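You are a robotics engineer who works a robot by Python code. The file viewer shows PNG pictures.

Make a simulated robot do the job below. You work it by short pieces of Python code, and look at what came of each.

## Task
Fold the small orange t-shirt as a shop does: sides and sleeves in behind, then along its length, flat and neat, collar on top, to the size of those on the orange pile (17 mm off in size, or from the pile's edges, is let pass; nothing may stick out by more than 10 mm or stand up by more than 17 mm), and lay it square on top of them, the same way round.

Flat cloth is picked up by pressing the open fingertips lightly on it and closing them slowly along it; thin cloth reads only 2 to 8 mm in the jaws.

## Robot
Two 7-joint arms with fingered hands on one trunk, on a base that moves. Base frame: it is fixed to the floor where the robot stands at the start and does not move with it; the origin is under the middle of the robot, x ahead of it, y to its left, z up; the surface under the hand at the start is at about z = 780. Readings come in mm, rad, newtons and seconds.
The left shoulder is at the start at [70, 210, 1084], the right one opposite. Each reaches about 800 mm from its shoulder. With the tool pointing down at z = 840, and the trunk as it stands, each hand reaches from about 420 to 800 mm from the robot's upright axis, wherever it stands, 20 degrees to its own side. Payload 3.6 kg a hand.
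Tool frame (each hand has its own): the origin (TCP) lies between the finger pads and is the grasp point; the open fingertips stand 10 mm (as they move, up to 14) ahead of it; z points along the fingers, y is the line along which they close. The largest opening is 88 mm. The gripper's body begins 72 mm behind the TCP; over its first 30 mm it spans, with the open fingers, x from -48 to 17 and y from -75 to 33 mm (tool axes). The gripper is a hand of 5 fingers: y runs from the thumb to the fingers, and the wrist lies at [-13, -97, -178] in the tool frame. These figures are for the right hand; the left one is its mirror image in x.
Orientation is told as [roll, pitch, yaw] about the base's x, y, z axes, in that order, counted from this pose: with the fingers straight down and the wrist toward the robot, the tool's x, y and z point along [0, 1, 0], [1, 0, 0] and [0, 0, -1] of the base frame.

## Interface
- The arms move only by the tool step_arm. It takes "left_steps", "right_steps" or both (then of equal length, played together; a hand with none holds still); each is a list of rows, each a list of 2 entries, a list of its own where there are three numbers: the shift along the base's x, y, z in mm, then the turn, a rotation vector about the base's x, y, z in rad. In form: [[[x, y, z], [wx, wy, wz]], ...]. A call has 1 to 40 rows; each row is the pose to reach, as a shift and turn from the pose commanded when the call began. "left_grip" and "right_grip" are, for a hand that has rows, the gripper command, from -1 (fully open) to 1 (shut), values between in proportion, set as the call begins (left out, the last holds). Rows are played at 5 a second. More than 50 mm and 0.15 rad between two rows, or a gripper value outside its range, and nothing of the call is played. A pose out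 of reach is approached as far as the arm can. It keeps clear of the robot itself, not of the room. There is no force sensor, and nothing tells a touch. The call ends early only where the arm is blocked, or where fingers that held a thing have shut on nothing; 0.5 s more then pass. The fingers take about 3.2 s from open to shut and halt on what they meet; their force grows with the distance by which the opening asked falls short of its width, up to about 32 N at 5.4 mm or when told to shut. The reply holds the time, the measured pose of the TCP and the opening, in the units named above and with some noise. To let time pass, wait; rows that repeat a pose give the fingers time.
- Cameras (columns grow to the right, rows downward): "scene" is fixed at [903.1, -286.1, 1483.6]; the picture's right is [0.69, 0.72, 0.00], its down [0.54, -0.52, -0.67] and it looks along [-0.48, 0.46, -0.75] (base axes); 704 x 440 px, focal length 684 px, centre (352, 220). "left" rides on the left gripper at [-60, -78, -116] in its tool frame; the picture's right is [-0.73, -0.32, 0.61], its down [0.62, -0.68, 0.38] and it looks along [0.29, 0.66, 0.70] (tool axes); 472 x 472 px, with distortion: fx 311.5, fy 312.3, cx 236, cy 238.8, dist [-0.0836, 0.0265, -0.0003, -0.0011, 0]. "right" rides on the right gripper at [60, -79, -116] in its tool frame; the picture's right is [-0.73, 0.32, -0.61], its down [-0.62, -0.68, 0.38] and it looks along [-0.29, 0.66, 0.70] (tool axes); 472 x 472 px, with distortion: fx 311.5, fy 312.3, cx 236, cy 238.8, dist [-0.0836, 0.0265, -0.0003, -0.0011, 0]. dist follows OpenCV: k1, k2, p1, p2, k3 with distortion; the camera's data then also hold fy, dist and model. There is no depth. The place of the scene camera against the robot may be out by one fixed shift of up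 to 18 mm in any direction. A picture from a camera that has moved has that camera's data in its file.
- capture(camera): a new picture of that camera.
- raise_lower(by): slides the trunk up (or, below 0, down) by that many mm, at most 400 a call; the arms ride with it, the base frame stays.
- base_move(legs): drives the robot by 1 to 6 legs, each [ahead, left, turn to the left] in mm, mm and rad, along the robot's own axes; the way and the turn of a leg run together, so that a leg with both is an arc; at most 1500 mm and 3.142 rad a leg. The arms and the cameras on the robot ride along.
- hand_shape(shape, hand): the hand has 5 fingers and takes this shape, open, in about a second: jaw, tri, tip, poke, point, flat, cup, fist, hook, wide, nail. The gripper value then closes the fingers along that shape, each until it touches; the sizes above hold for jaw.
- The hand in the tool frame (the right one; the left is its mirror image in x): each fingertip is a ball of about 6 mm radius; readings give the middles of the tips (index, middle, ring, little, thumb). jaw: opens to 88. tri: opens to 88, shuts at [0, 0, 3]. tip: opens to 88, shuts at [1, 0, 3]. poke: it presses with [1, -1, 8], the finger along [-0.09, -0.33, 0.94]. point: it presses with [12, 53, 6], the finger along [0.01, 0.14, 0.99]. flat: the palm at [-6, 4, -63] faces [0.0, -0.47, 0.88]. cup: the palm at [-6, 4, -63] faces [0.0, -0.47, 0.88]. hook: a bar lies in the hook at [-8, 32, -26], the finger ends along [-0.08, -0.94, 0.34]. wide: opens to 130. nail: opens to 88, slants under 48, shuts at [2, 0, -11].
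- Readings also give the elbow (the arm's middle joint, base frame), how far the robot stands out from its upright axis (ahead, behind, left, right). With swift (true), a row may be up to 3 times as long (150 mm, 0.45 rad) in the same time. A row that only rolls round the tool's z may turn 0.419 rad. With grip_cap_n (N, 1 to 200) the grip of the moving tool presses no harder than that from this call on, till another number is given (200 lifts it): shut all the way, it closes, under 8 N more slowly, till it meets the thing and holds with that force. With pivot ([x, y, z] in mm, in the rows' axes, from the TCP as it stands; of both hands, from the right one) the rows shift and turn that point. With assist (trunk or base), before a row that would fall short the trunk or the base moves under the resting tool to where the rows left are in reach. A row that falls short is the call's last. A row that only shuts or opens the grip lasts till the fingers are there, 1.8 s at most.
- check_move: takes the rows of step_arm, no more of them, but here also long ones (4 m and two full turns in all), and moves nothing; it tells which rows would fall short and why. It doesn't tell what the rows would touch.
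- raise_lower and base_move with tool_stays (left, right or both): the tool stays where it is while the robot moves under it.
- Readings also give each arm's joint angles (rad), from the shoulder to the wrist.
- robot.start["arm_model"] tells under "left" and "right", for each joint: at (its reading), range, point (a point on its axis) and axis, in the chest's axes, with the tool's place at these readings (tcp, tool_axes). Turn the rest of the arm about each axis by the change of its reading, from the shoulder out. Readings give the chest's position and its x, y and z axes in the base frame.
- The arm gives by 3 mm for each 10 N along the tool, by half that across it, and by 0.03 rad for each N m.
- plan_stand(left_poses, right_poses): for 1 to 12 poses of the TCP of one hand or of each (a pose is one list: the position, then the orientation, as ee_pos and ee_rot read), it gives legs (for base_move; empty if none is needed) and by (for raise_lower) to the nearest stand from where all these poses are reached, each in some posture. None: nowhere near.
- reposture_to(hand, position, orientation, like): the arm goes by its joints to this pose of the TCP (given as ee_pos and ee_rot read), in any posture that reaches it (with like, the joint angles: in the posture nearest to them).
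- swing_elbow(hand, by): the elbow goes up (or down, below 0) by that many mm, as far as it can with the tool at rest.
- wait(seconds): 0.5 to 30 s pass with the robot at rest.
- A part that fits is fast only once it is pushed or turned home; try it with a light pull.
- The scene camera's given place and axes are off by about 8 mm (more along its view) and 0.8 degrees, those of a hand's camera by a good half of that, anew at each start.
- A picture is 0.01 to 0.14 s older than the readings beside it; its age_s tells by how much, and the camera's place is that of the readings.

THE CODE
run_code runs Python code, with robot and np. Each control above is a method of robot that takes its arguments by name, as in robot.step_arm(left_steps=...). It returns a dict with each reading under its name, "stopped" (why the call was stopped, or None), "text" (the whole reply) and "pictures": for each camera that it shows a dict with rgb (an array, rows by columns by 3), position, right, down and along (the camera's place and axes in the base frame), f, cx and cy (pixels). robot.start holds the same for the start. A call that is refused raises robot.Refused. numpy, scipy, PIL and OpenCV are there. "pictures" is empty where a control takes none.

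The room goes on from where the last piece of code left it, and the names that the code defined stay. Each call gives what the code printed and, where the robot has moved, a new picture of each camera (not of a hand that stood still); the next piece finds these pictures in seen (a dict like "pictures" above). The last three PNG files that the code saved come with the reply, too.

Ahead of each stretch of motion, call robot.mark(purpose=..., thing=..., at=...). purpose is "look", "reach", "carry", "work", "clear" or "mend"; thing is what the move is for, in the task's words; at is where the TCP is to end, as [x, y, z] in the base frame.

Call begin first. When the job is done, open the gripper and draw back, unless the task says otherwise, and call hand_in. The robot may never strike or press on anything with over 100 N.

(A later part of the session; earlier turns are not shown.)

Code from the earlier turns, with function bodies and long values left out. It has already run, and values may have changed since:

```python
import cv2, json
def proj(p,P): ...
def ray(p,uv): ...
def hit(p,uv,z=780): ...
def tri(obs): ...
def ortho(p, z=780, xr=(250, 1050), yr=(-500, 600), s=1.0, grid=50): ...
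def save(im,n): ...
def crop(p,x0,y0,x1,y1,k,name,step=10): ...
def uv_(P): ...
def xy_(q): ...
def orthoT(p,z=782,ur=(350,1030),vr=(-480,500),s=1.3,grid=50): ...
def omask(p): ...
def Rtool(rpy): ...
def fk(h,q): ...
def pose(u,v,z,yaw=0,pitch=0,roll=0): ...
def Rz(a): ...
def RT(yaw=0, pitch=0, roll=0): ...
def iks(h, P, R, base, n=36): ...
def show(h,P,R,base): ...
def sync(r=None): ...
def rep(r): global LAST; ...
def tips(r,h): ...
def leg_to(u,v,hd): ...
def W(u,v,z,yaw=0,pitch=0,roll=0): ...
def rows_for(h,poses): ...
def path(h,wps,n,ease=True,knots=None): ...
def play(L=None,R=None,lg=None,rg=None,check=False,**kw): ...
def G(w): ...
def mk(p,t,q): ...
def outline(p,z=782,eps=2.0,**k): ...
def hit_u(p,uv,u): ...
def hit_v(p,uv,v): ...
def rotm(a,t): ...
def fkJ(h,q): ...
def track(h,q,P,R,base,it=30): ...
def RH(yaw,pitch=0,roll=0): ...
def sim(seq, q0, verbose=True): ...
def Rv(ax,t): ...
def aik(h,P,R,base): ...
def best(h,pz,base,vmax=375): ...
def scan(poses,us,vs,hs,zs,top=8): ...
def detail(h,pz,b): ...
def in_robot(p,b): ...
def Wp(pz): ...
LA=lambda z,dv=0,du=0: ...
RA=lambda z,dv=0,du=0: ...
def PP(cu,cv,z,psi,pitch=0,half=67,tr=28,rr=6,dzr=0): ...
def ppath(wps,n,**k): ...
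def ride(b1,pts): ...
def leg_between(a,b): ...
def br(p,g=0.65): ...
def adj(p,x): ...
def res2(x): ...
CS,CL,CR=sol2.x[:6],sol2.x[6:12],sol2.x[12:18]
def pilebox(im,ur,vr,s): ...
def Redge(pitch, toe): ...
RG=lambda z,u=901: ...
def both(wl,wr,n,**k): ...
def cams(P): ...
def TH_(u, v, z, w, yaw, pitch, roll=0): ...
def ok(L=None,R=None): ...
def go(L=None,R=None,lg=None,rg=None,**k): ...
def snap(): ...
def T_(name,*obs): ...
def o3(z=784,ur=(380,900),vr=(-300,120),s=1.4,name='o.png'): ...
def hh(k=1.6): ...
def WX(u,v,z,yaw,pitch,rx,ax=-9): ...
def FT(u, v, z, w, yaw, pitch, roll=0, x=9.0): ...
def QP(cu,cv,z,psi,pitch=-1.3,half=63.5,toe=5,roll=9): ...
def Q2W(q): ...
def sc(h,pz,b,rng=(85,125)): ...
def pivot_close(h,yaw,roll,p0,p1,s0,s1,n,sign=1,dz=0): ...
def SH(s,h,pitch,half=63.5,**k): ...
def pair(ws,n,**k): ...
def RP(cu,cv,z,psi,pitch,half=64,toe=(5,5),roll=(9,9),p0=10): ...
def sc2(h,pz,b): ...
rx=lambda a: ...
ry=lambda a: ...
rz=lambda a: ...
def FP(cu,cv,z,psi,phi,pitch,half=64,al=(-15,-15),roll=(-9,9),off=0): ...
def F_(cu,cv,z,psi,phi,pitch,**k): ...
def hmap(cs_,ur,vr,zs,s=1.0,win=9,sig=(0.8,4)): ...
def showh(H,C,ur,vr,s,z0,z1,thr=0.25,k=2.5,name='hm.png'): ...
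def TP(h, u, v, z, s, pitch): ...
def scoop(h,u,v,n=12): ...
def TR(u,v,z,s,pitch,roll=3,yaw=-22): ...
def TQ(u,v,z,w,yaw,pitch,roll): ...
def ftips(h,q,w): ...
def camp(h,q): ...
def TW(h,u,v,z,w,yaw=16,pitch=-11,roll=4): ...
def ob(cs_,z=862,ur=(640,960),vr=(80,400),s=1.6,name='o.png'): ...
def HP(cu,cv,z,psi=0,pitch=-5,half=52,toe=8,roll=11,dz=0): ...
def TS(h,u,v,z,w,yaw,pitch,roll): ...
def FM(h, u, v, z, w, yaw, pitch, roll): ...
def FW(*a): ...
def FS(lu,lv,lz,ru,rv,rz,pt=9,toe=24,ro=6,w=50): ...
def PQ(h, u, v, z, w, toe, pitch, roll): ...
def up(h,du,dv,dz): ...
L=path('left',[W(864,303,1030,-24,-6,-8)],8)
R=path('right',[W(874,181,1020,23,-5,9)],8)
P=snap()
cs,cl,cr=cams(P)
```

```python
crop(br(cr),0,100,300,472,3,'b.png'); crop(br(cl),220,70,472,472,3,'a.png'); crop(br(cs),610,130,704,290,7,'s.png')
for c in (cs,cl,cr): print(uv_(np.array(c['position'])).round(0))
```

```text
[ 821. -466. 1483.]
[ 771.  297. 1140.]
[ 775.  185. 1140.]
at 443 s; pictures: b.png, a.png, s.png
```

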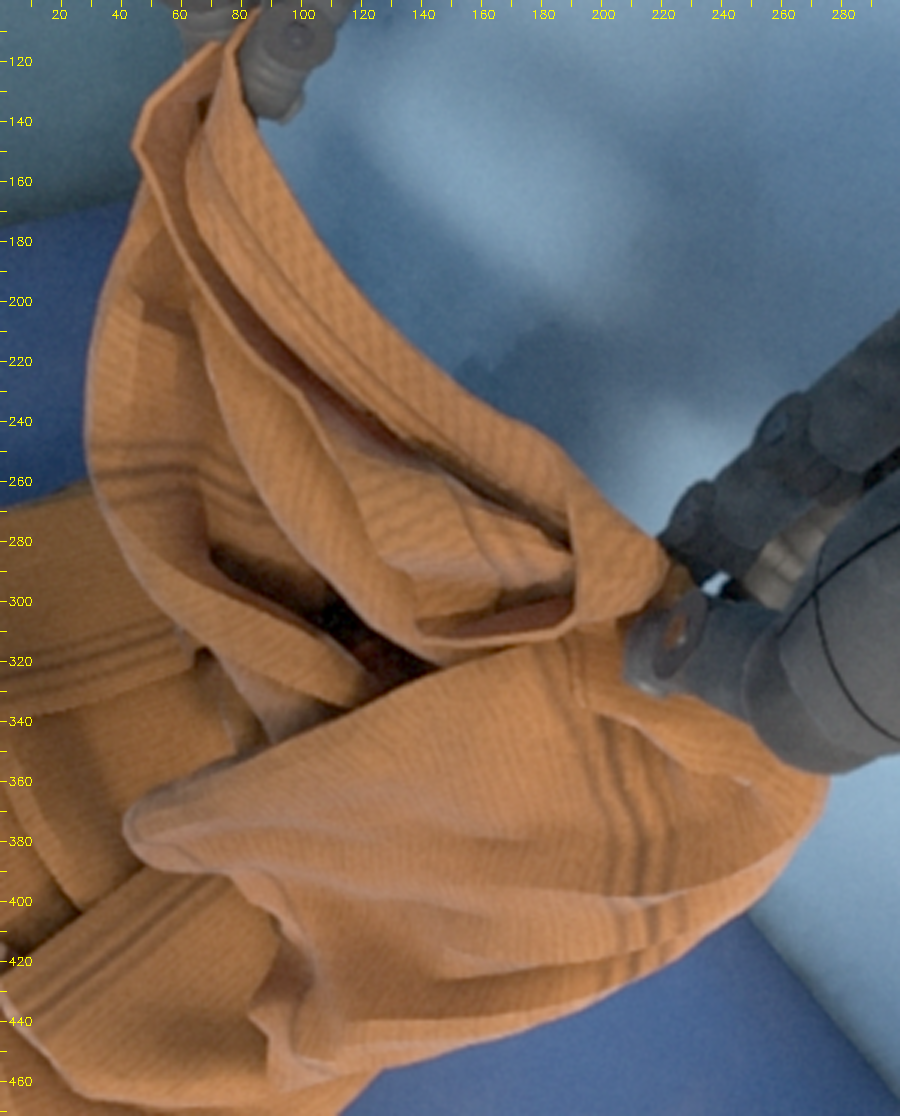

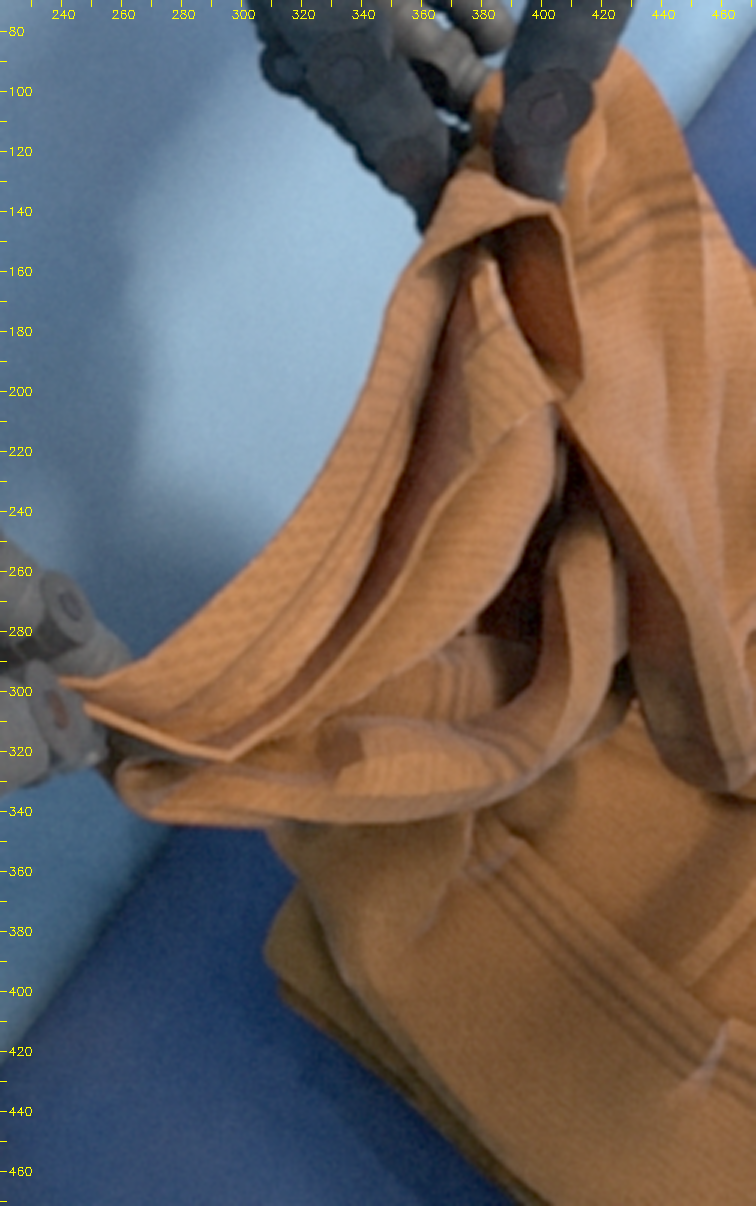

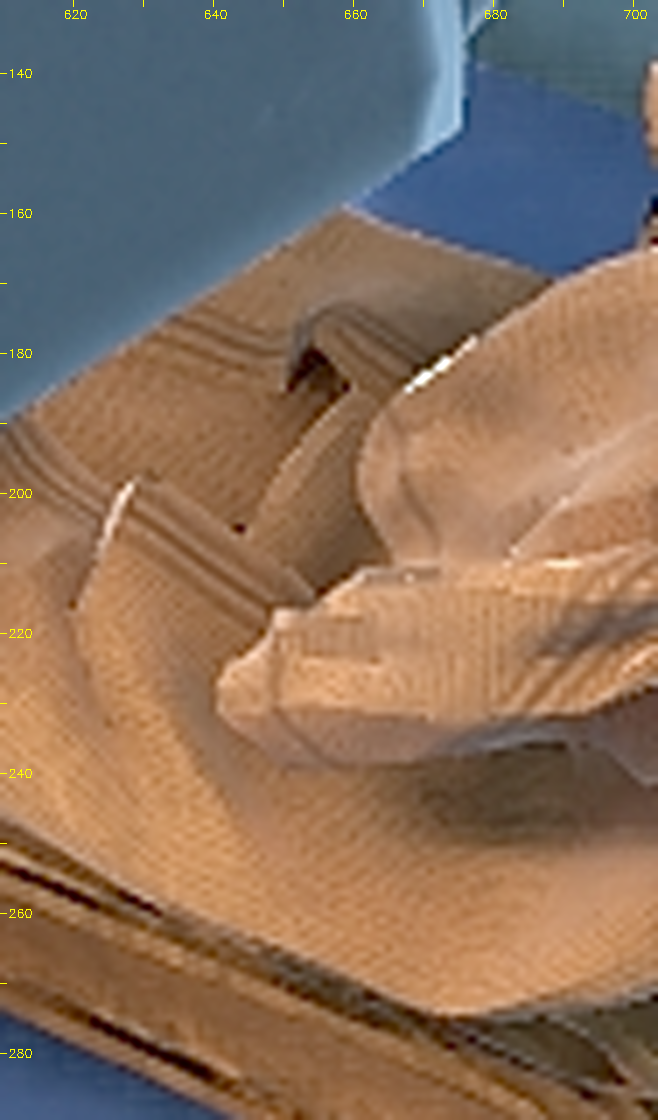

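```python
T_('cuff top',(cr,(43,375)),(cs,(662,197)))
T_('cuff top2',(cr,(43,375)),(cl,(463,330)))
T_('cuff low',(cr,(93,458)),(cs,(642,229)))
T_('cuff mid',(cr,(84,436)),(cs,(649,217)))
T_('arm seam',(cr,(203,432)),(cs,(682,231)))
T_('arm seam2',(cr,(214,400)),(cl,(452,140)))
T_('arm seam top',(cr,(192,335)),(cl,(414,160)))
T_('Lsleeve seam',(cr,(30,255)),(cl,(385,336)))
T_('Lsleeve end',(cr,(112,335)),(cl,(415,245)))
T_('Ltip',(cr,(45,148)),(cl,(296,322)))
T_('Rtip',(cr,(140,312)),(cl,(412,200)))
T_('Lpleat',(cl,(461,411)),(cs,(656,176)))
T_('Rpleat',(cr,(0,428)),(cs,(628,199)))
```

```text
cuff top [813.  224.1 878.1] [[-0.7, 0.6], [0.5, 0.1]]
cuff top2 [812.  222.9 886.7] [[-0.3, 0.2], [-0.3, -0.2]]
cuff low [809.  158.5 878.9] [[-0.1, 0.1], [0.1, -0.0]]
cuff mid [810.5 173.7 886.5] [[-0.8, 0.9], [0.6, 0.1]]
arm seam [851.3 126.7 932.8] [[-5.0, 8.2], [5.7, 0.2]]
arm seam2 [851.  147.6 983.4] [[-0.7, 0.7], [-0.8, -0.3]]
arm seam top [855.  180.8 999.6] [[-1.2, 1.0], [-1.2, -0.7]]
Lsleeve seam [825.7 268.9 968.8] [[0.0, -0.0], [0.1, 0.0]]
Lsleeve end [842.3 209.5 957.3] [[3.0, -2.6], [3.5, 1.6]]
Ltip [ 842.3  292.7 1020.3] [[-0.5, 0.3], [-0.5, -0.4]]
Rtip [842.5 205.3 997.9] [[-0.0, 0.0], [-0.0, -0.0]]
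Lpleat [792.7 268.4 867.6] [[-3.0, -1.8], [-1.5, -0.4]]
Rpleat [778.7 212.9 864.2] [[-0.8, 0.7], [0.4, 0.1]]
at 443 s; pictures: none, as the robot has not moved
```

```python
mk('mend','small orange t-shirt',(890,245,1068))
L=path('left',[W(886,305,1075,-22,-20,-8)],8); R=path('right',[W(895,184,1062,14,-18,9)],8)
r=go(L,R)
P=snap(); cs,cl,cr=cams(P); hh(); crop(br(cs),560,60,704,330,4,'s.png')
```

```text
t 445.2 stopped None
left uvz [ 887.3  305.  1074.4] rpy [ -7.9 -20.2 -22.1] open 0.0 elbow [ 486.  306. 1138.] q [1.744, 0.419, -1.443, 0.682, 2.208, -1.063, -0.672]
right uvz [ 895.7  183.8 1061.1] rpy [  9.  -18.   13.9] open 0.0 elbow [ 718. -181. 1229.] q [2.098, 0.154, -1.981, 1.349, 1.173, -1.105, 1.627]
base [ 307.4 -133.4] 27.18 chest z 1084.3 out [760.0, 270.0, 370.0, 300.0]
  err left [ 1.3 -0.  -0.6] tips [[-5.5, 2.8, 3.8], [8.3, -1.4, 0.5], [22.7, -1.2, -0.4], [35.2, -0.2, -9.4], [2.1, -1.7, 1.3]]
  err right [ 0.7 -0.2 -0.9] tips [[5.9, 2.5, 3.4], [-9.0, 1.8, 2.8], [-21.9, -3.4, -0.4], [-35.8, -0.6, -10.2], [1.4, -10.7, 2.1]]
at 445 s; pictures: scene, right, left, h.png, s.png
```

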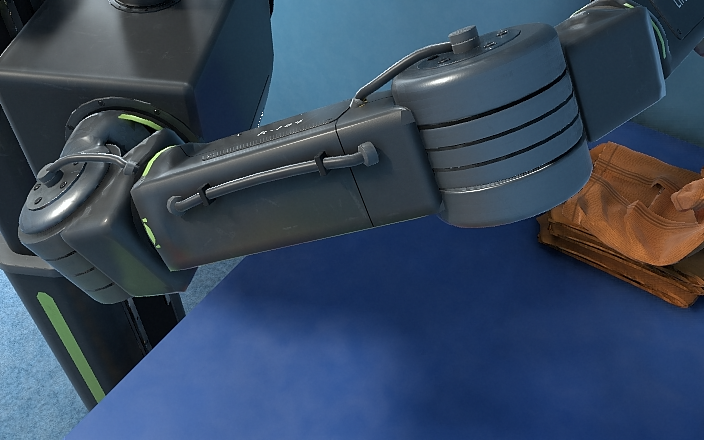

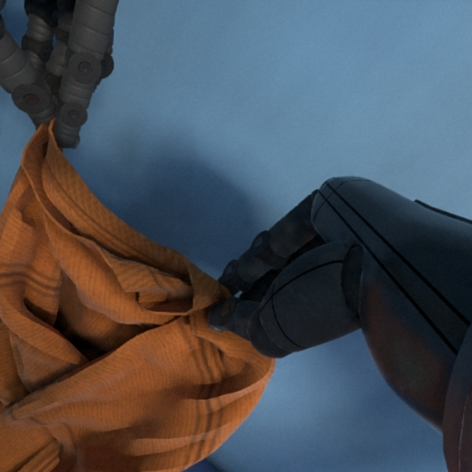

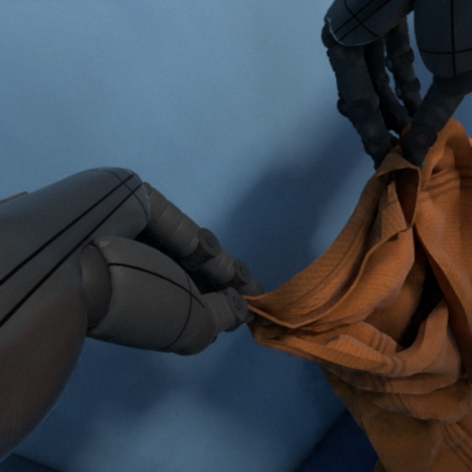

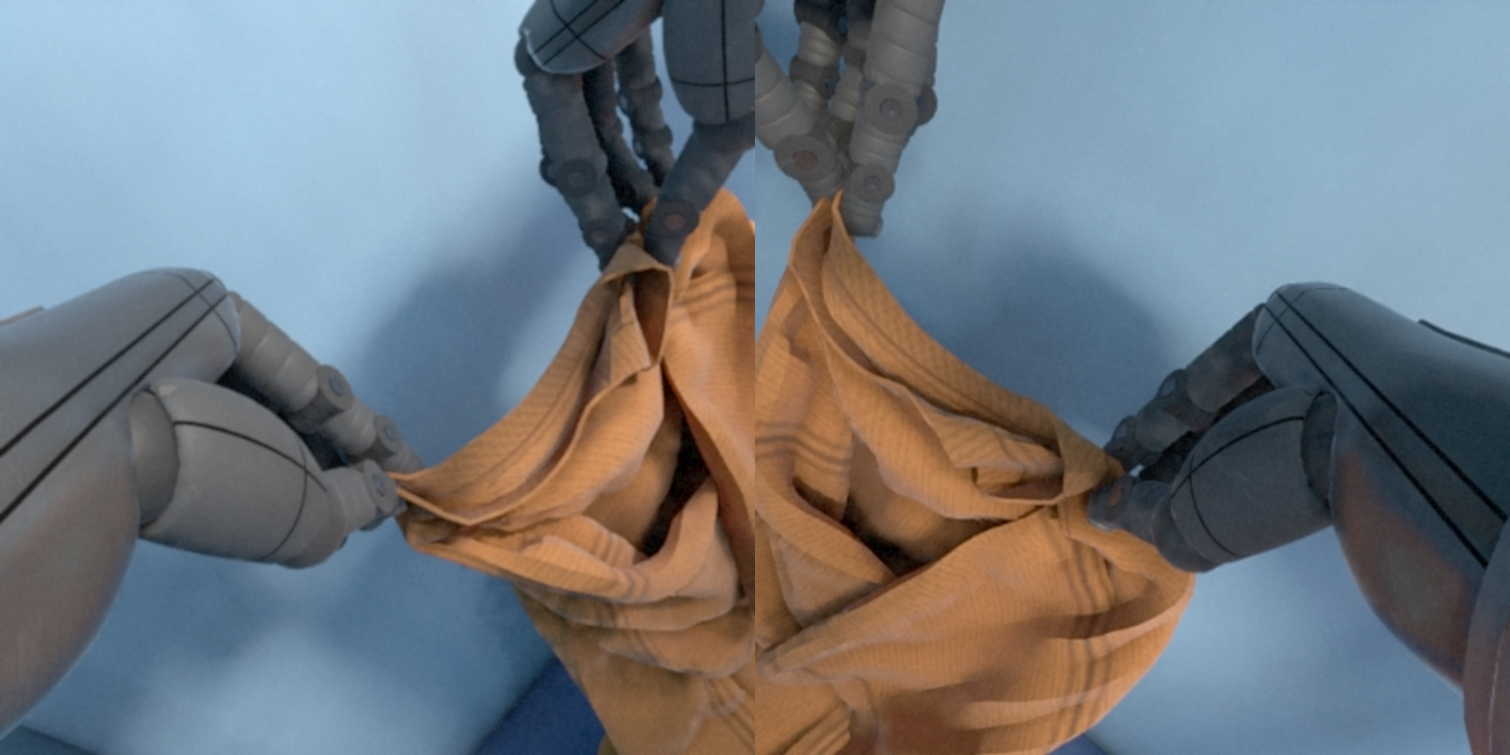

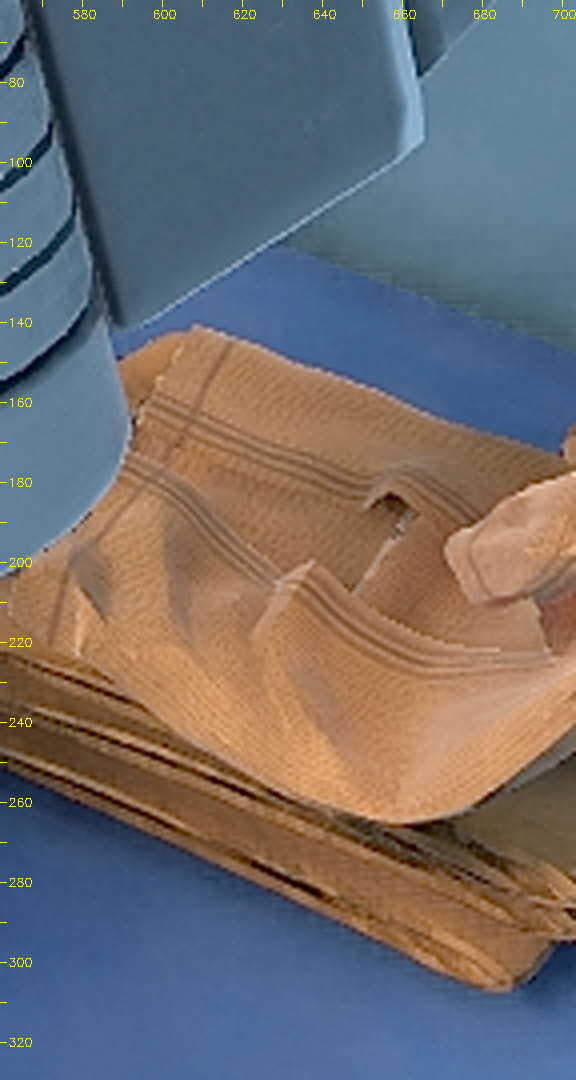

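```python
mk('mend','small orange t-shirt',(890,245,1113))
r=robot.raise_lower(by=45); rep(r); sync(r)
print(r['left_fingertips'],r['right_fingertips'])
P=snap(); cs,cl,cr=cams(P); hh(); crop(br(cs),530,100,704,330,4,'s.png')
```

```text
t 446.4 stopped None
left uvz [ 887.8  305.6 1118.6] rpy [ -7.9 -20.1 -22. ] open 0.0 elbow [ 486.  306. 1185.] q [1.747, 0.419, -1.464, 0.679, 2.231, -1.058, -0.679]
right uvz [ 896.   184.  1105.3] rpy [  9.  -18.   13.9] open 0.0 elbow [ 717. -181. 1276.] q [2.105, 0.15, -1.997, 1.351, 1.182, -1.094, 1.634]
base [ 307.4 -133.4] 27.18 chest z 1130.0 out [760.0, 270.0, 370.0, 300.0]
[[-5.5, 2.8, 3.8], [8.3, -1.4, 0.5], [22.7, -1.2, -0.4], [35.2, -0.2, -9.4], [2.1, -1.7, 1.3]] [[5.9, 2.5, 3.4], [-9.0, 1.8, 2.8], [-21.9, -3.4, -0.4], [-35.8, -0.6, -10.2], [1.4, -10.7, 2.1]]
at 446 s; pictures: scene, right, left, h.png, s.png
```

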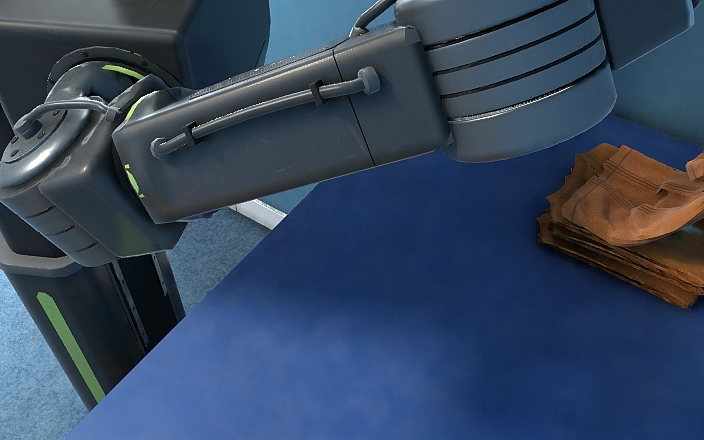

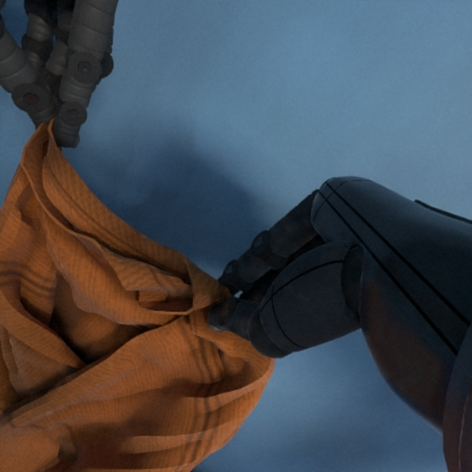

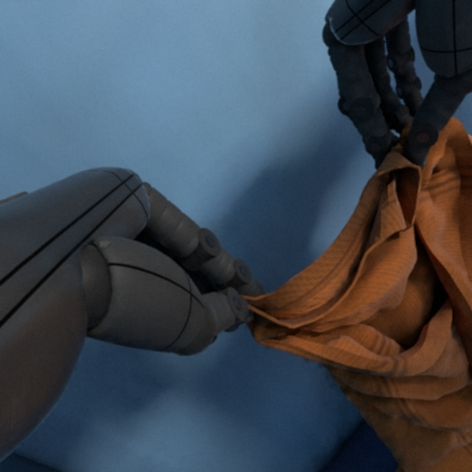

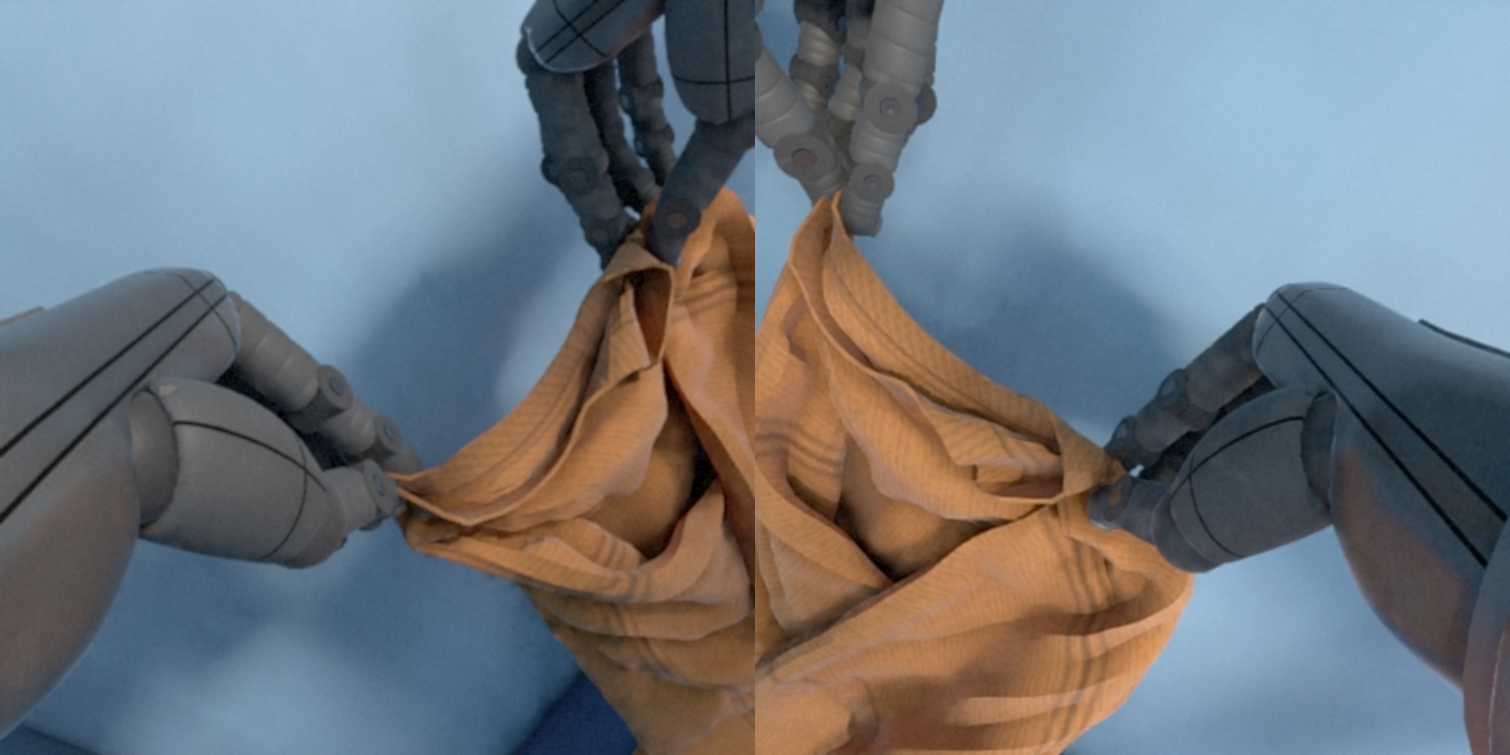

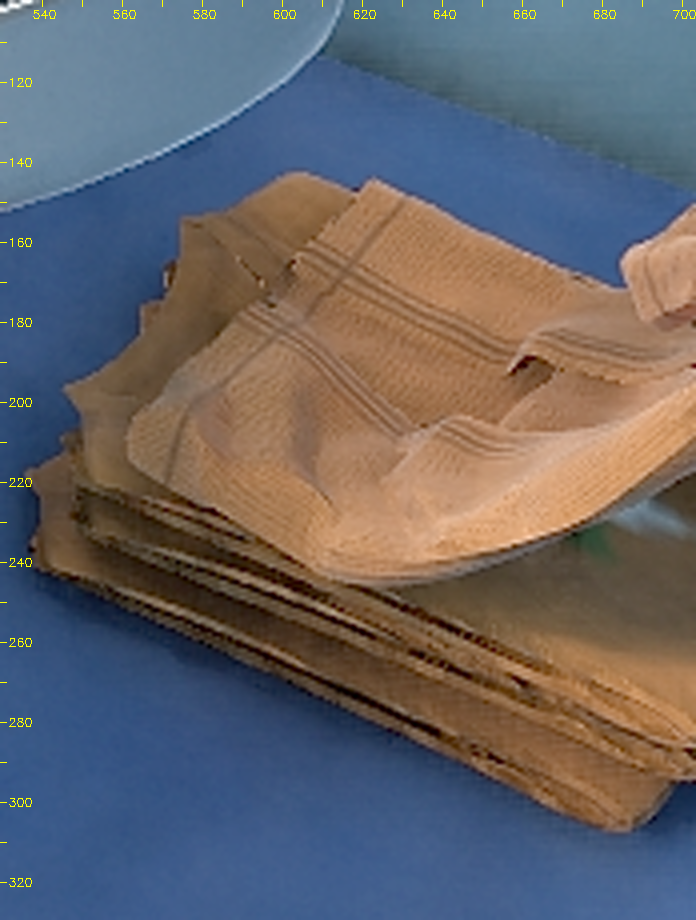

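```python
ob([cs],850,(660,900),(110,370),4.0)
crop(br(cs),550,130,704,260,7,'s.png')
for n,p,z in (('hemL',(623,145),848),('hemR',(562,212),846),('Lflap',(602,166),855),('Rflap',(590,176),860),('pileL',(603,143),836),('pileR',(548,222),836),('pile tipL',(575,154),836),('pile tipR',(546,196),836)):
    print(n,uv_(hit(cs,p,z)).round(0))
```

```text
hemL [[737. 327. 848.]]
hemR [[715. 164. 846.]]
Lflap [[729. 263. 855.]]
Rflap [[723. 230. 860.]]
pileL [[711. 331. 836.]]
pileR [[706. 148. 836.]]
pile tipL [[686. 287. 836.]]
pile tipR [[685. 189. 836.]]
at 446 s; pictures: o.png, s.png
```

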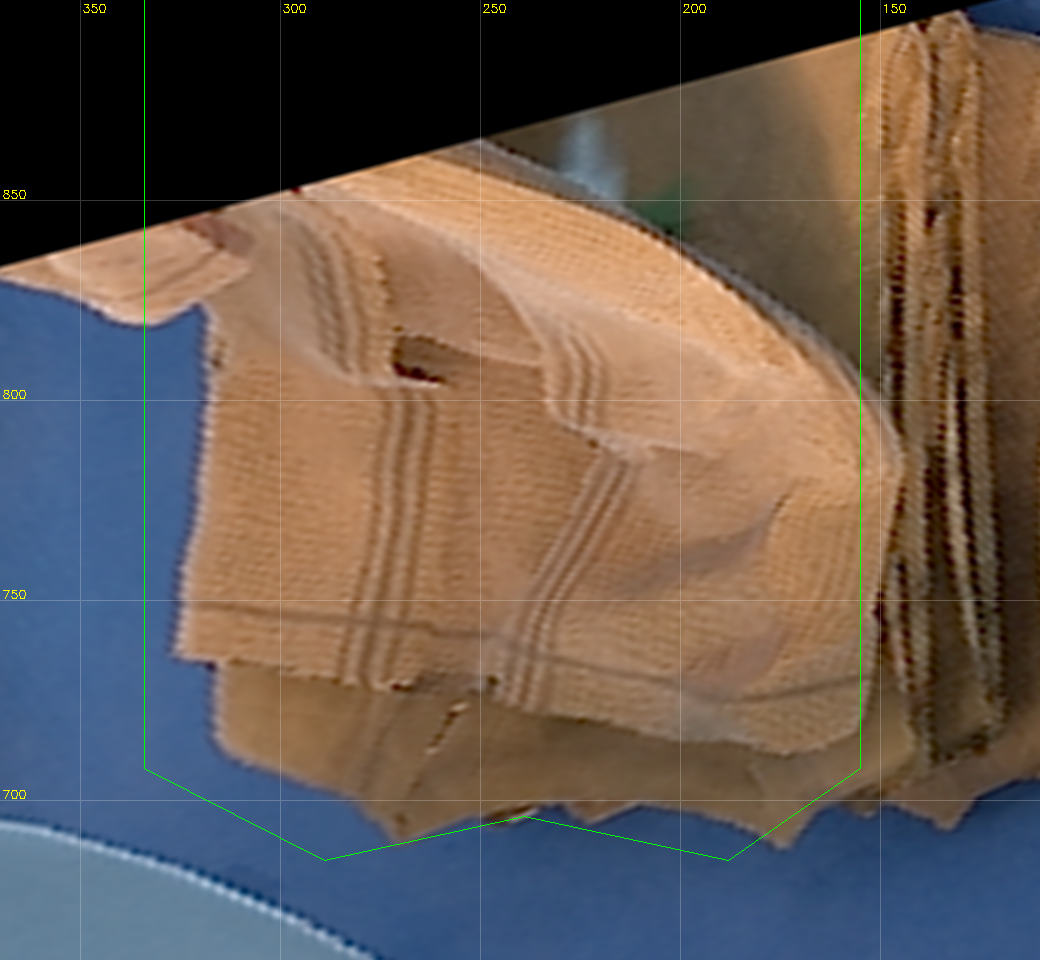

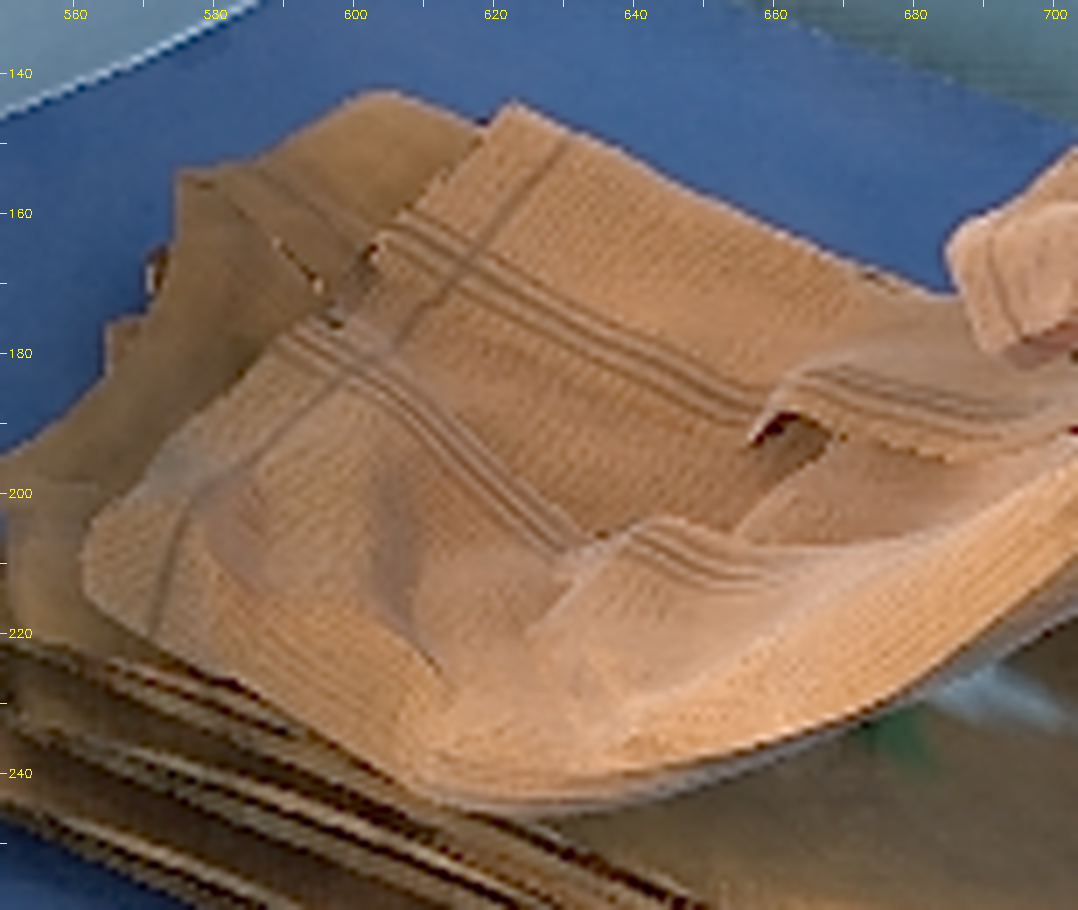

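```python
import types
g=dict(globals())
print([k for k,v in g.items() if isinstance(v,types.FunctionType)])
for k,v in g.items():
    if k.startswith('_') or isinstance(v,(types.FunctionType,types.ModuleType,type)): continue
    s=repr(v)
    print(k,type(v).__name__,s[:90].replace('\n',' ') if len(s)<400 else '...')
```

```text
['proj', 'ray', 'hit', 'tri', 'ortho', 'save', 'sc', 'crop', 'uv_', 'xy_', 'orthoT', 'omask', 'least_squares', 'Rtool', 'fk', 'pose', 'Rz', 'RT', 'iks', 'show', 'sync', 'rep', 'tips', 'leg_to', 'W', 'rows_for', 'path', 'play', 'G', 'mk', 'outline', 'hit_u', 'hit_v', 'rotm', 'fkJ', 'track', 'RH', 'pair', 'sim', 'up', 'Rv', 'aik', 'best', 'scan', 'detail', 'in_robot', 'Wp', 'LA', 'RA', 'PP', 'ppath', 'ride', 'leg_between', 'br', 'adj', 'pilebox', 'res2', 'Redge', 'RG', 'both', 'cams', 'TH_', 'ok', 'go', 'snap', 'f', 'T_', 'o3', 'hh', 'WX', 'FT', 'QP', 'Q2W', 'pivot_close', 'SH', 'RP', 'sc2', 'rx', 'ry', 'rz', 'FP', 'F_', 'hmap', 'showh', 'TP', 'scoop', 'TR', 'TQ', 'ftips', 'camp', 'TW', 'ob', 'HP', 'TS', 'FM', 'FW', 'FS', 'PQ']
robot Robot <__main__.Robot object at 0x7ff5935b8980>
seen dict ...
S float 13.0
k str 'K5'
p tuple (546, 196)
P0 dict ...
avg ndarray ...
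SC dict ...
L0 dict ...
R0 dict ...
n str 'pile tipR'
a tuple (array([773.88176573, 292.85591488, 869.77709613]), array([[ 0.38957034,  0.9022982 , -0.1
b tuple (array([761.88176573, 213.14408512, 869.77709613]), array([[-0.38957034,  0.9022982 , -0.1
TH float64 np.float64(0.21467549799530256)
U ndarray array([0.97704557, 0.21303039, 0.        ])
V ndarray array([-0.21303039,  0.97704557,  0.        ])
Z ndarray array([0., 0., 1.])
nm str 'c'
q tuple (array([832.34334957, 244.51392338, 858.64631034]), array([[-0.039265  ,  0.99843963,  0.0
m float -0.9
cs dict ...
c dict ...
AM dict ...
R0T ndarray array([[ 0.,  1.,  0.],        [ 1.,  0.,  0.],        [ 0.,  0., -1.]])
l dict ...
r dict ...
r_ dict {'stopped': None, 'text': 'legs: [[225.0, 225.0, 0.0]]\nby: -100.0', 'legs': [[225.0, 225.
base tuple (170, -100, 0, 1184)
u int 900
z int 836
LAST dict ...
CMD dict {'left': (array([ 802.3,  487.7, 1118.6]), array([[ 0.21322285,  0.92565142,  0.31257873],
P1 dict ...
L list ...
R list ...
P2 dict ...
X ndarray array([818.43941283,  -9.94280673, 820.        ])
e int 578
P3 dict ...
wp list ...
us list [796, 798, 801, 804, 807, 809, 810]
zs list [(0, 4), (-2, 9), (-4, 14)]
P4 dict ...
P4a dict ...
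seq list ...
P5 dict ...
v int 240
P6 dict ...
P7 dict ...
AX dict ...
PT dict ...
q0 dict {'left': [1.52, 0.824, -2.136, 2.028, -0.138, -1.183, 2.0], 'right': [1.445, 0.97, -2.044,
b0 ndarray array([172.64118683, -55.96240354,   0.        ])
now tuple (((684, 42, 807), array([[ 0.        ,  0.83867057,  0.54463904],        [ 1.        ,  0.
bA tuple (260, -40, -15, 1200)
bB tuple (np.float64(321.5711954661326), np.float64(-125.38251970064374), np.float64(29.58321482406
Z0 dict ...
h str 'left'
P dict ...
Rr ndarray array([[-0.00003683,  0.80012241, -0.59984721],        [ 1.0000018 ,  0.00006931,  0.00003
pts list [array([ 382.22913633,  297.40023091, 1290.        ]), array([ 724.23518334,  177.49008202
J ndarray ...
PH ndarray array([-30, -25, -20, -15, -10,  -5,   0,   5,  10,  15,  20,  25,  30,         35,  40,  
o tuple ...
i int 12
pp tuple ...
A_ dict ...
B_ dict ...
ps list [-33, -33, -33, -33, -33, -33, -33, -33, -31, -26, -18, -11, -8]
P8 dict ...
lg list [75.57205627625474, 228.04177985495676, -0.46756340004316643]
P9 dict ...
P10 dict ...
im ndarray ...
P11 dict ...
P1L dict ...
P2L dict ...
P3L dict ...
P5L dict ...
OB dict ...
names list ['farcollar', 'nearcollar', 'star', 'armpit', 'p_rtip', 'p_ltip', 'p_brtip', 'p_star', 'st
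X0 ndarray ...
res list ...
sol OptimizeResult ...
CS ndarray array([ 3.01495107, -3.2073611 ,  4.05816858,  0.00000175, -0.00118694,         0.0000076 
CL ndarray array([ 0.16528747, -2.70406534,  6.61903058, -0.00174313, -0.00339547,         0.00538589
SCa dict ...
s11 dict ...
wps list [(662, 246, 1047, 90, -4), (692, 247, 1028, 90, -1), (745, 247, 990, 90, 2), (810, 247, 93
w int 86
P12 dict ...
s float 6.5
rr_ dict ...
d ndarray array([[ 0.0522093 ,  0.28383402, -0.95745101],        [ 0.09972071,  0.1567059 , -0.98259
P13 dict ...
ur tuple (690, 900)
vr tuple (140, 345)
P14 dict ...
P15 dict ...
P16 dict ...
PX dict ...
R16 dict ...
OB2 dict ...
names2 list ['farcollar', 'nearcollar', 'star', 'armpit', 'p_rtip', 'p_ltip', 'p_brtip', 'p_star', 'st
sol2 OptimizeResult ...
CR ndarray array([-1.15925962, -2.43131972, -4.70252448,  0.00292079, -0.00084193,         0.0038469 
ra dict ...
sa dict ...
t ndarray array([176.68498199, -57.90412141])
kw dict {'half': 65, 'tr': 22, 'rr': 5}
P17 dict ...
P18 dict ...
u2 tuple (300, 640)
v2 tuple (-200, 140)
sv dict ...
L2 list ...
R2 list ...
P19 dict ...
wl list ...
P20 dict ...
P21 dict ...
P22 dict ...
wr list ...
P23 dict ...
kn ndarray array([0.  , 0.45, 1.  ])
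P24 dict ...
u3 tuple (340, 860)
v3 tuple (-240, 200)
P25 dict ...
aL tuple (array([631.22369553, 148.78197917, 824.38538804]), array([[-0.37945616,  0.68756481,  0.6
aR tuple (array([605.9781426 ,  -3.52049342, 824.38538804]), array([[-0.41151436,  0.67730463,  0.6
P26 dict ...
s5 dict ...
l5 dict ...
r5 dict ...
bC tuple (np.float64(105.90463279111357), np.float64(-48.47358820408687), np.float64(0.133184154338
P_ tuple (690, 6, 794)
R_ ndarray array([[ 0.93969262,  0.34202014,  0.        ],        [ 0.34202014, -0.93969262,  0.     
cl dict ...
cr dict ...
Rm ndarray array([[-0.29147173,  0.95615294,  0.02856188],        [ 0.93750345,  0.27959869,  0.20715
yv ndarray array([ 0.09234681, -0.99546841,  0.02268733])
tl ndarray array([845.90680237, -43.53099987, 822.83341089])
tr_ ndarray array([ 848.08180303, -149.30181563,  794.255744  ])
sl ndarray array([790.74774431,   1.31564563, 890.45330661])
sr ndarray array([ 778.36068734, -226.23935141,  810.2717764 ])
pl ndarray array([744.827928  ,  32.06505368, 931.9       ])
pr ndarray array([ 751.06187373, -276.85402621,  831.4       ])
bb tuple (40, -130, -10, 1083)
yaw int -80
Lp list ...
p0 dict ...
K dict ...
K2_ dict ...
b2 tuple (92.4, 6.799999999999997, -10, 1083)
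A list [(array([820.01490788, 113.93084844, 833.        ]), array([[ 0.14510664,  0.94196372, -0.
B tuple (307.4, -133.4, 27.18, 1084)
Cc list [(array([437.21762892, 111.96919219, 789.6       ]), array([[-0.0205885 ,  0.99174655,  0.
PSI int -17
dd ndarray array([ 0.95630476, -0.2923717 ])
Fc ndarray array([623. , -70.5])
LAY dict ...
hd int 30
cz int 1150
dm int 496
x tuple (496, -0.32, 584, 240, -20, 0, 1150)
a_ tuple (670, 241, 865, 0, 180, -3)
q_ list [(array([670., 305., 865.]), array([[-0.12535647,  0.98891094,  0.0796298 ],        [ 0.97
R00 ndarray array([[ 0.,  1.,  0.],        [ 1.,  0.,  0.],        [ 0.,  0., -1.]])
al tuple (-15, -5)
ph int 180
H ndarray array([[835., 835., 835., ..., 835., 835., 835.],        [835., 835., 835., ..., 835., 835
C ndarray array([[0., 0., 0., ..., 0., 0., 0.],        [0., 0., 0., ..., 0., 0., 0.],        [0., 0.
cL ndarray array([827.71158709, -64.36159175, 792.79213832])
cR ndarray array([ 791.24593303, -190.4074679 ,  792.79213832])
c0 tuple ...
zt float64 np.float64(792.3)
zf float64 np.float64(785.3)
KW dict {'half': 64, 'al': (-8, -7), 'roll': (-12, 10)}
t_ ndarray array([ 818.60845157, -167.73025717,  865.17026693])
h0 float64 np.float64(-0.14867549799530255)
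corn list [array([ 405.59305941, -323.41973671,    0.        ]), array([473.73211076, 131.50560847, 
KWF dict {'half': 64, 'al': (-8, -7), 'roll': (-12, 10)}
im2 ndarray ...
cu int 690
cl0 dict ...
cr0 dict ...
yw int 8
ro int 10
pt int -20
cl1 dict ...
cr1 dict ...
cl2 dict ...
cr2 dict ...
Pa dict ...
cla dict ...
cra dict ...
csa dict ...
cv int 241
ur2 tuple (760, 920)
im1 ndarray ...
SK dict {'half': 49, 'toe': 18, 'roll': 6}
csb dict ...
clb dict ...
crb dict ...
hov list [(array([722.73368308, 461.63134041, 904.90745676]), array([[-0.00180973,  0.99983399,  0.
L1 list [(array([723.44288312, 464.88140864, 886.31143961]), array([[ 0.00484627,  0.99861585,  0.
R1 list [(array([729.51003419, 371.33661699, 880.31143961]), array([[-0.41305511,  0.91015423, -0.
pin list [(array([728.81663378, 466.05307577, 862.31143961]), array([[ 0.00484627,  0.99861585,  0.
ks list [0.15, 0.35, 0.55, 0.75, 0.9, 1, 1, 1]
at 446 s; pictures: none, as the robot has not moved
```

```python
S0=adj(robot.start['pictures']['scene'],CS)
save(orthoT(br(S0),786,(330,980),(-420,380),1.4),'o.png')
ims=[]
for k in ('P3','P5','P7','P9','P11','P13','P15','P17','P19','P21','P23','P25'):
    d=globals()[k]; d=d.get('pictures',d)
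    im=d['scene']['rgb'].copy() if 'scene' in d else np.zeros((440,704,3),np.uint8)
    im=cv2.resize(im,(470,294)); cv2.putText(im,k,(5,20),0,0.7,(255,255,0),2); ims.append(im)
save(np.vstack([np.hstack(ims[i:i+3]) for i in range(0,12,3)]),'a.png')
```

```text
at 446 s; pictures: o.png, a.png
```

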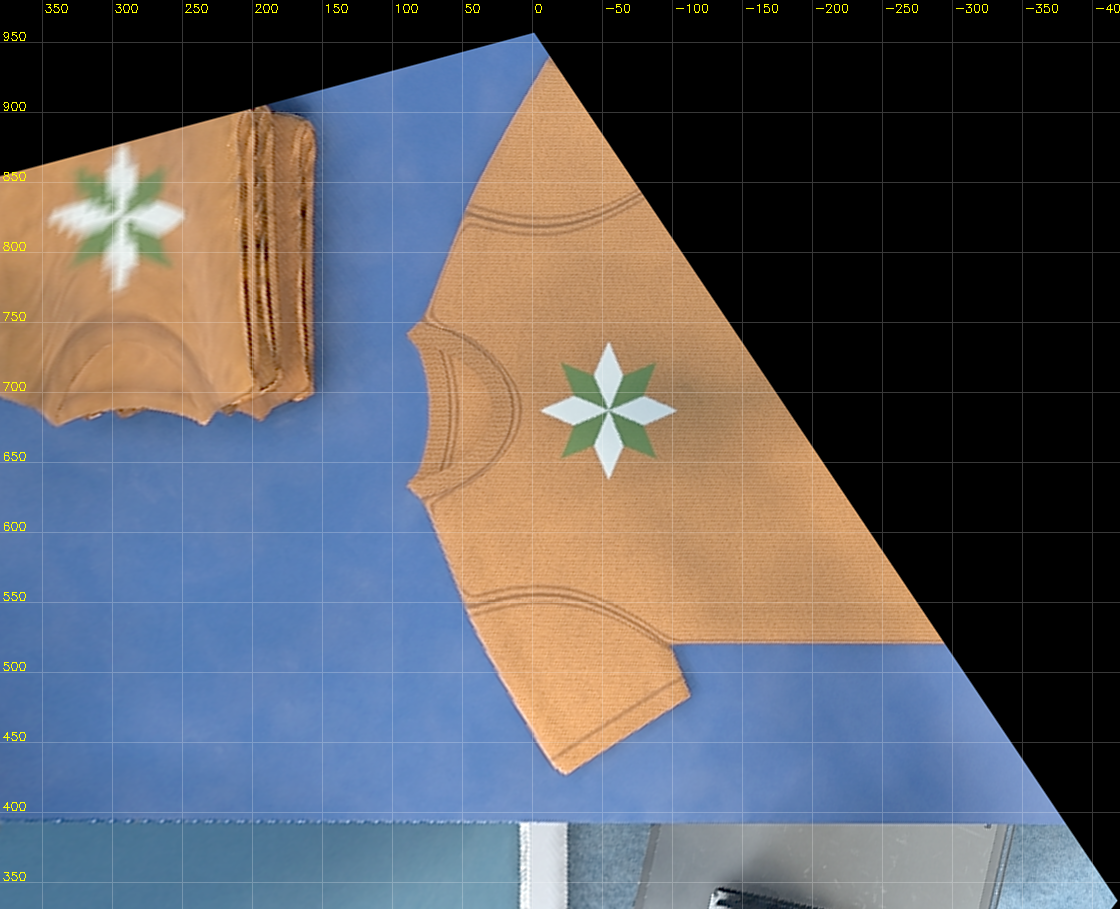

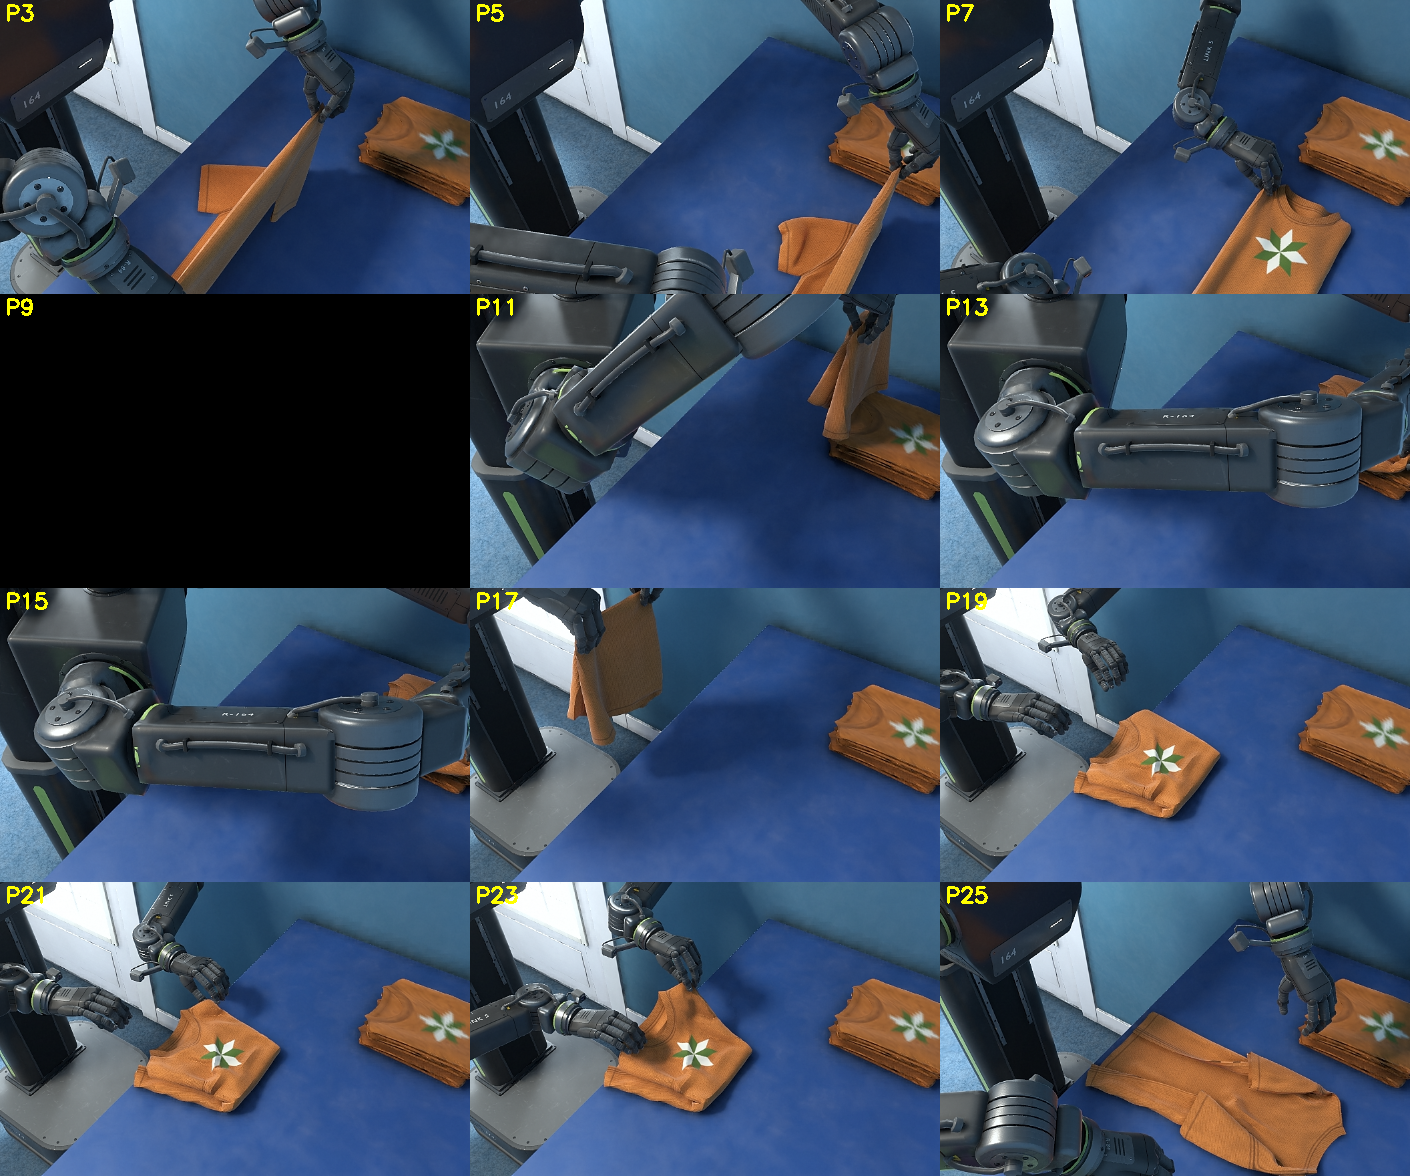

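```python
mk('carry','small orange t-shirt',(905,244,1010))
r=robot.raise_lower(by=-45); rep(r); sync(r)
L=path('left',[W(897,306,1048,-22,-24,-8),W(912,307,1012,-22,-28,-8)],8); R=path('right',[W(905,186,1040,14,-22,9),W(916,187,1006,14,-26,9)],8)
r=go(L,R)
P=snap(); cs,cl,cr=cams(P); hh(); crop(br(cs),530,100,704,330,4,'s.png')
```

```text
t 447.6 stopped None
left uvz [ 886.9  304.8 1075. ] rpy [ -7.9 -20.2 -22.1] open 0.0 elbow [ 486.  306. 1139.] q [1.752, 0.421, -1.466, 0.682, 2.229, -1.058, -0.675]
right uvz [ 895.3  183.3 1062. ] rpy [  9.  -18.1  13.9] open 0.0 elbow [ 716. -181. 1232.] q [2.11, 0.148, -1.998, 1.349, 1.187, -1.094, 1.63]
base [ 307.4 -133.4] 27.18 chest z 1083.8 out [760.0, 270.0, 370.0, 300.0]
t 450.5 stopped None
left uvz [ 910.9  307.4 1012.1] rpy [ -8.  -27.8 -22. ] open 0.0 elbow [ 491.  308. 1089.] q [1.567, 0.417, -1.344, 0.672, 2.269, -0.913, -0.86]
right uvz [ 915.9  187.5 1005.7] rpy [  8.9 -25.8  14. ] open 0.0 elbow [ 732. -176. 1194.] q [1.979, 0.157, -2.04, 1.407, 0.86, -1.086, 1.834]
base [ 307.4 -133.4] 27.18 chest z 1083.5 out [780.0, 270.0, 370.0, 300.0]
  err left [-1.1  0.4  0.1] tips [[-5.5, 2.8, 3.8], [9.2, -2.1, 1.9], [22.7, -1.2, -0.4], [35.2, -0.2, -9.4], [2.1, -1.7, 1.3]]
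  err right [-0.1  0.5 -0.3] tips [[5.4, 1.8, 3.2], [-9.0, 1.8, 2.8], [-21.9, -3.4, -0.4], [-35.8, -0.6, -10.2], [1.4, -10.7, 2.1]]
at 450 s; pictures: scene, right, left, h.png, s.png
```

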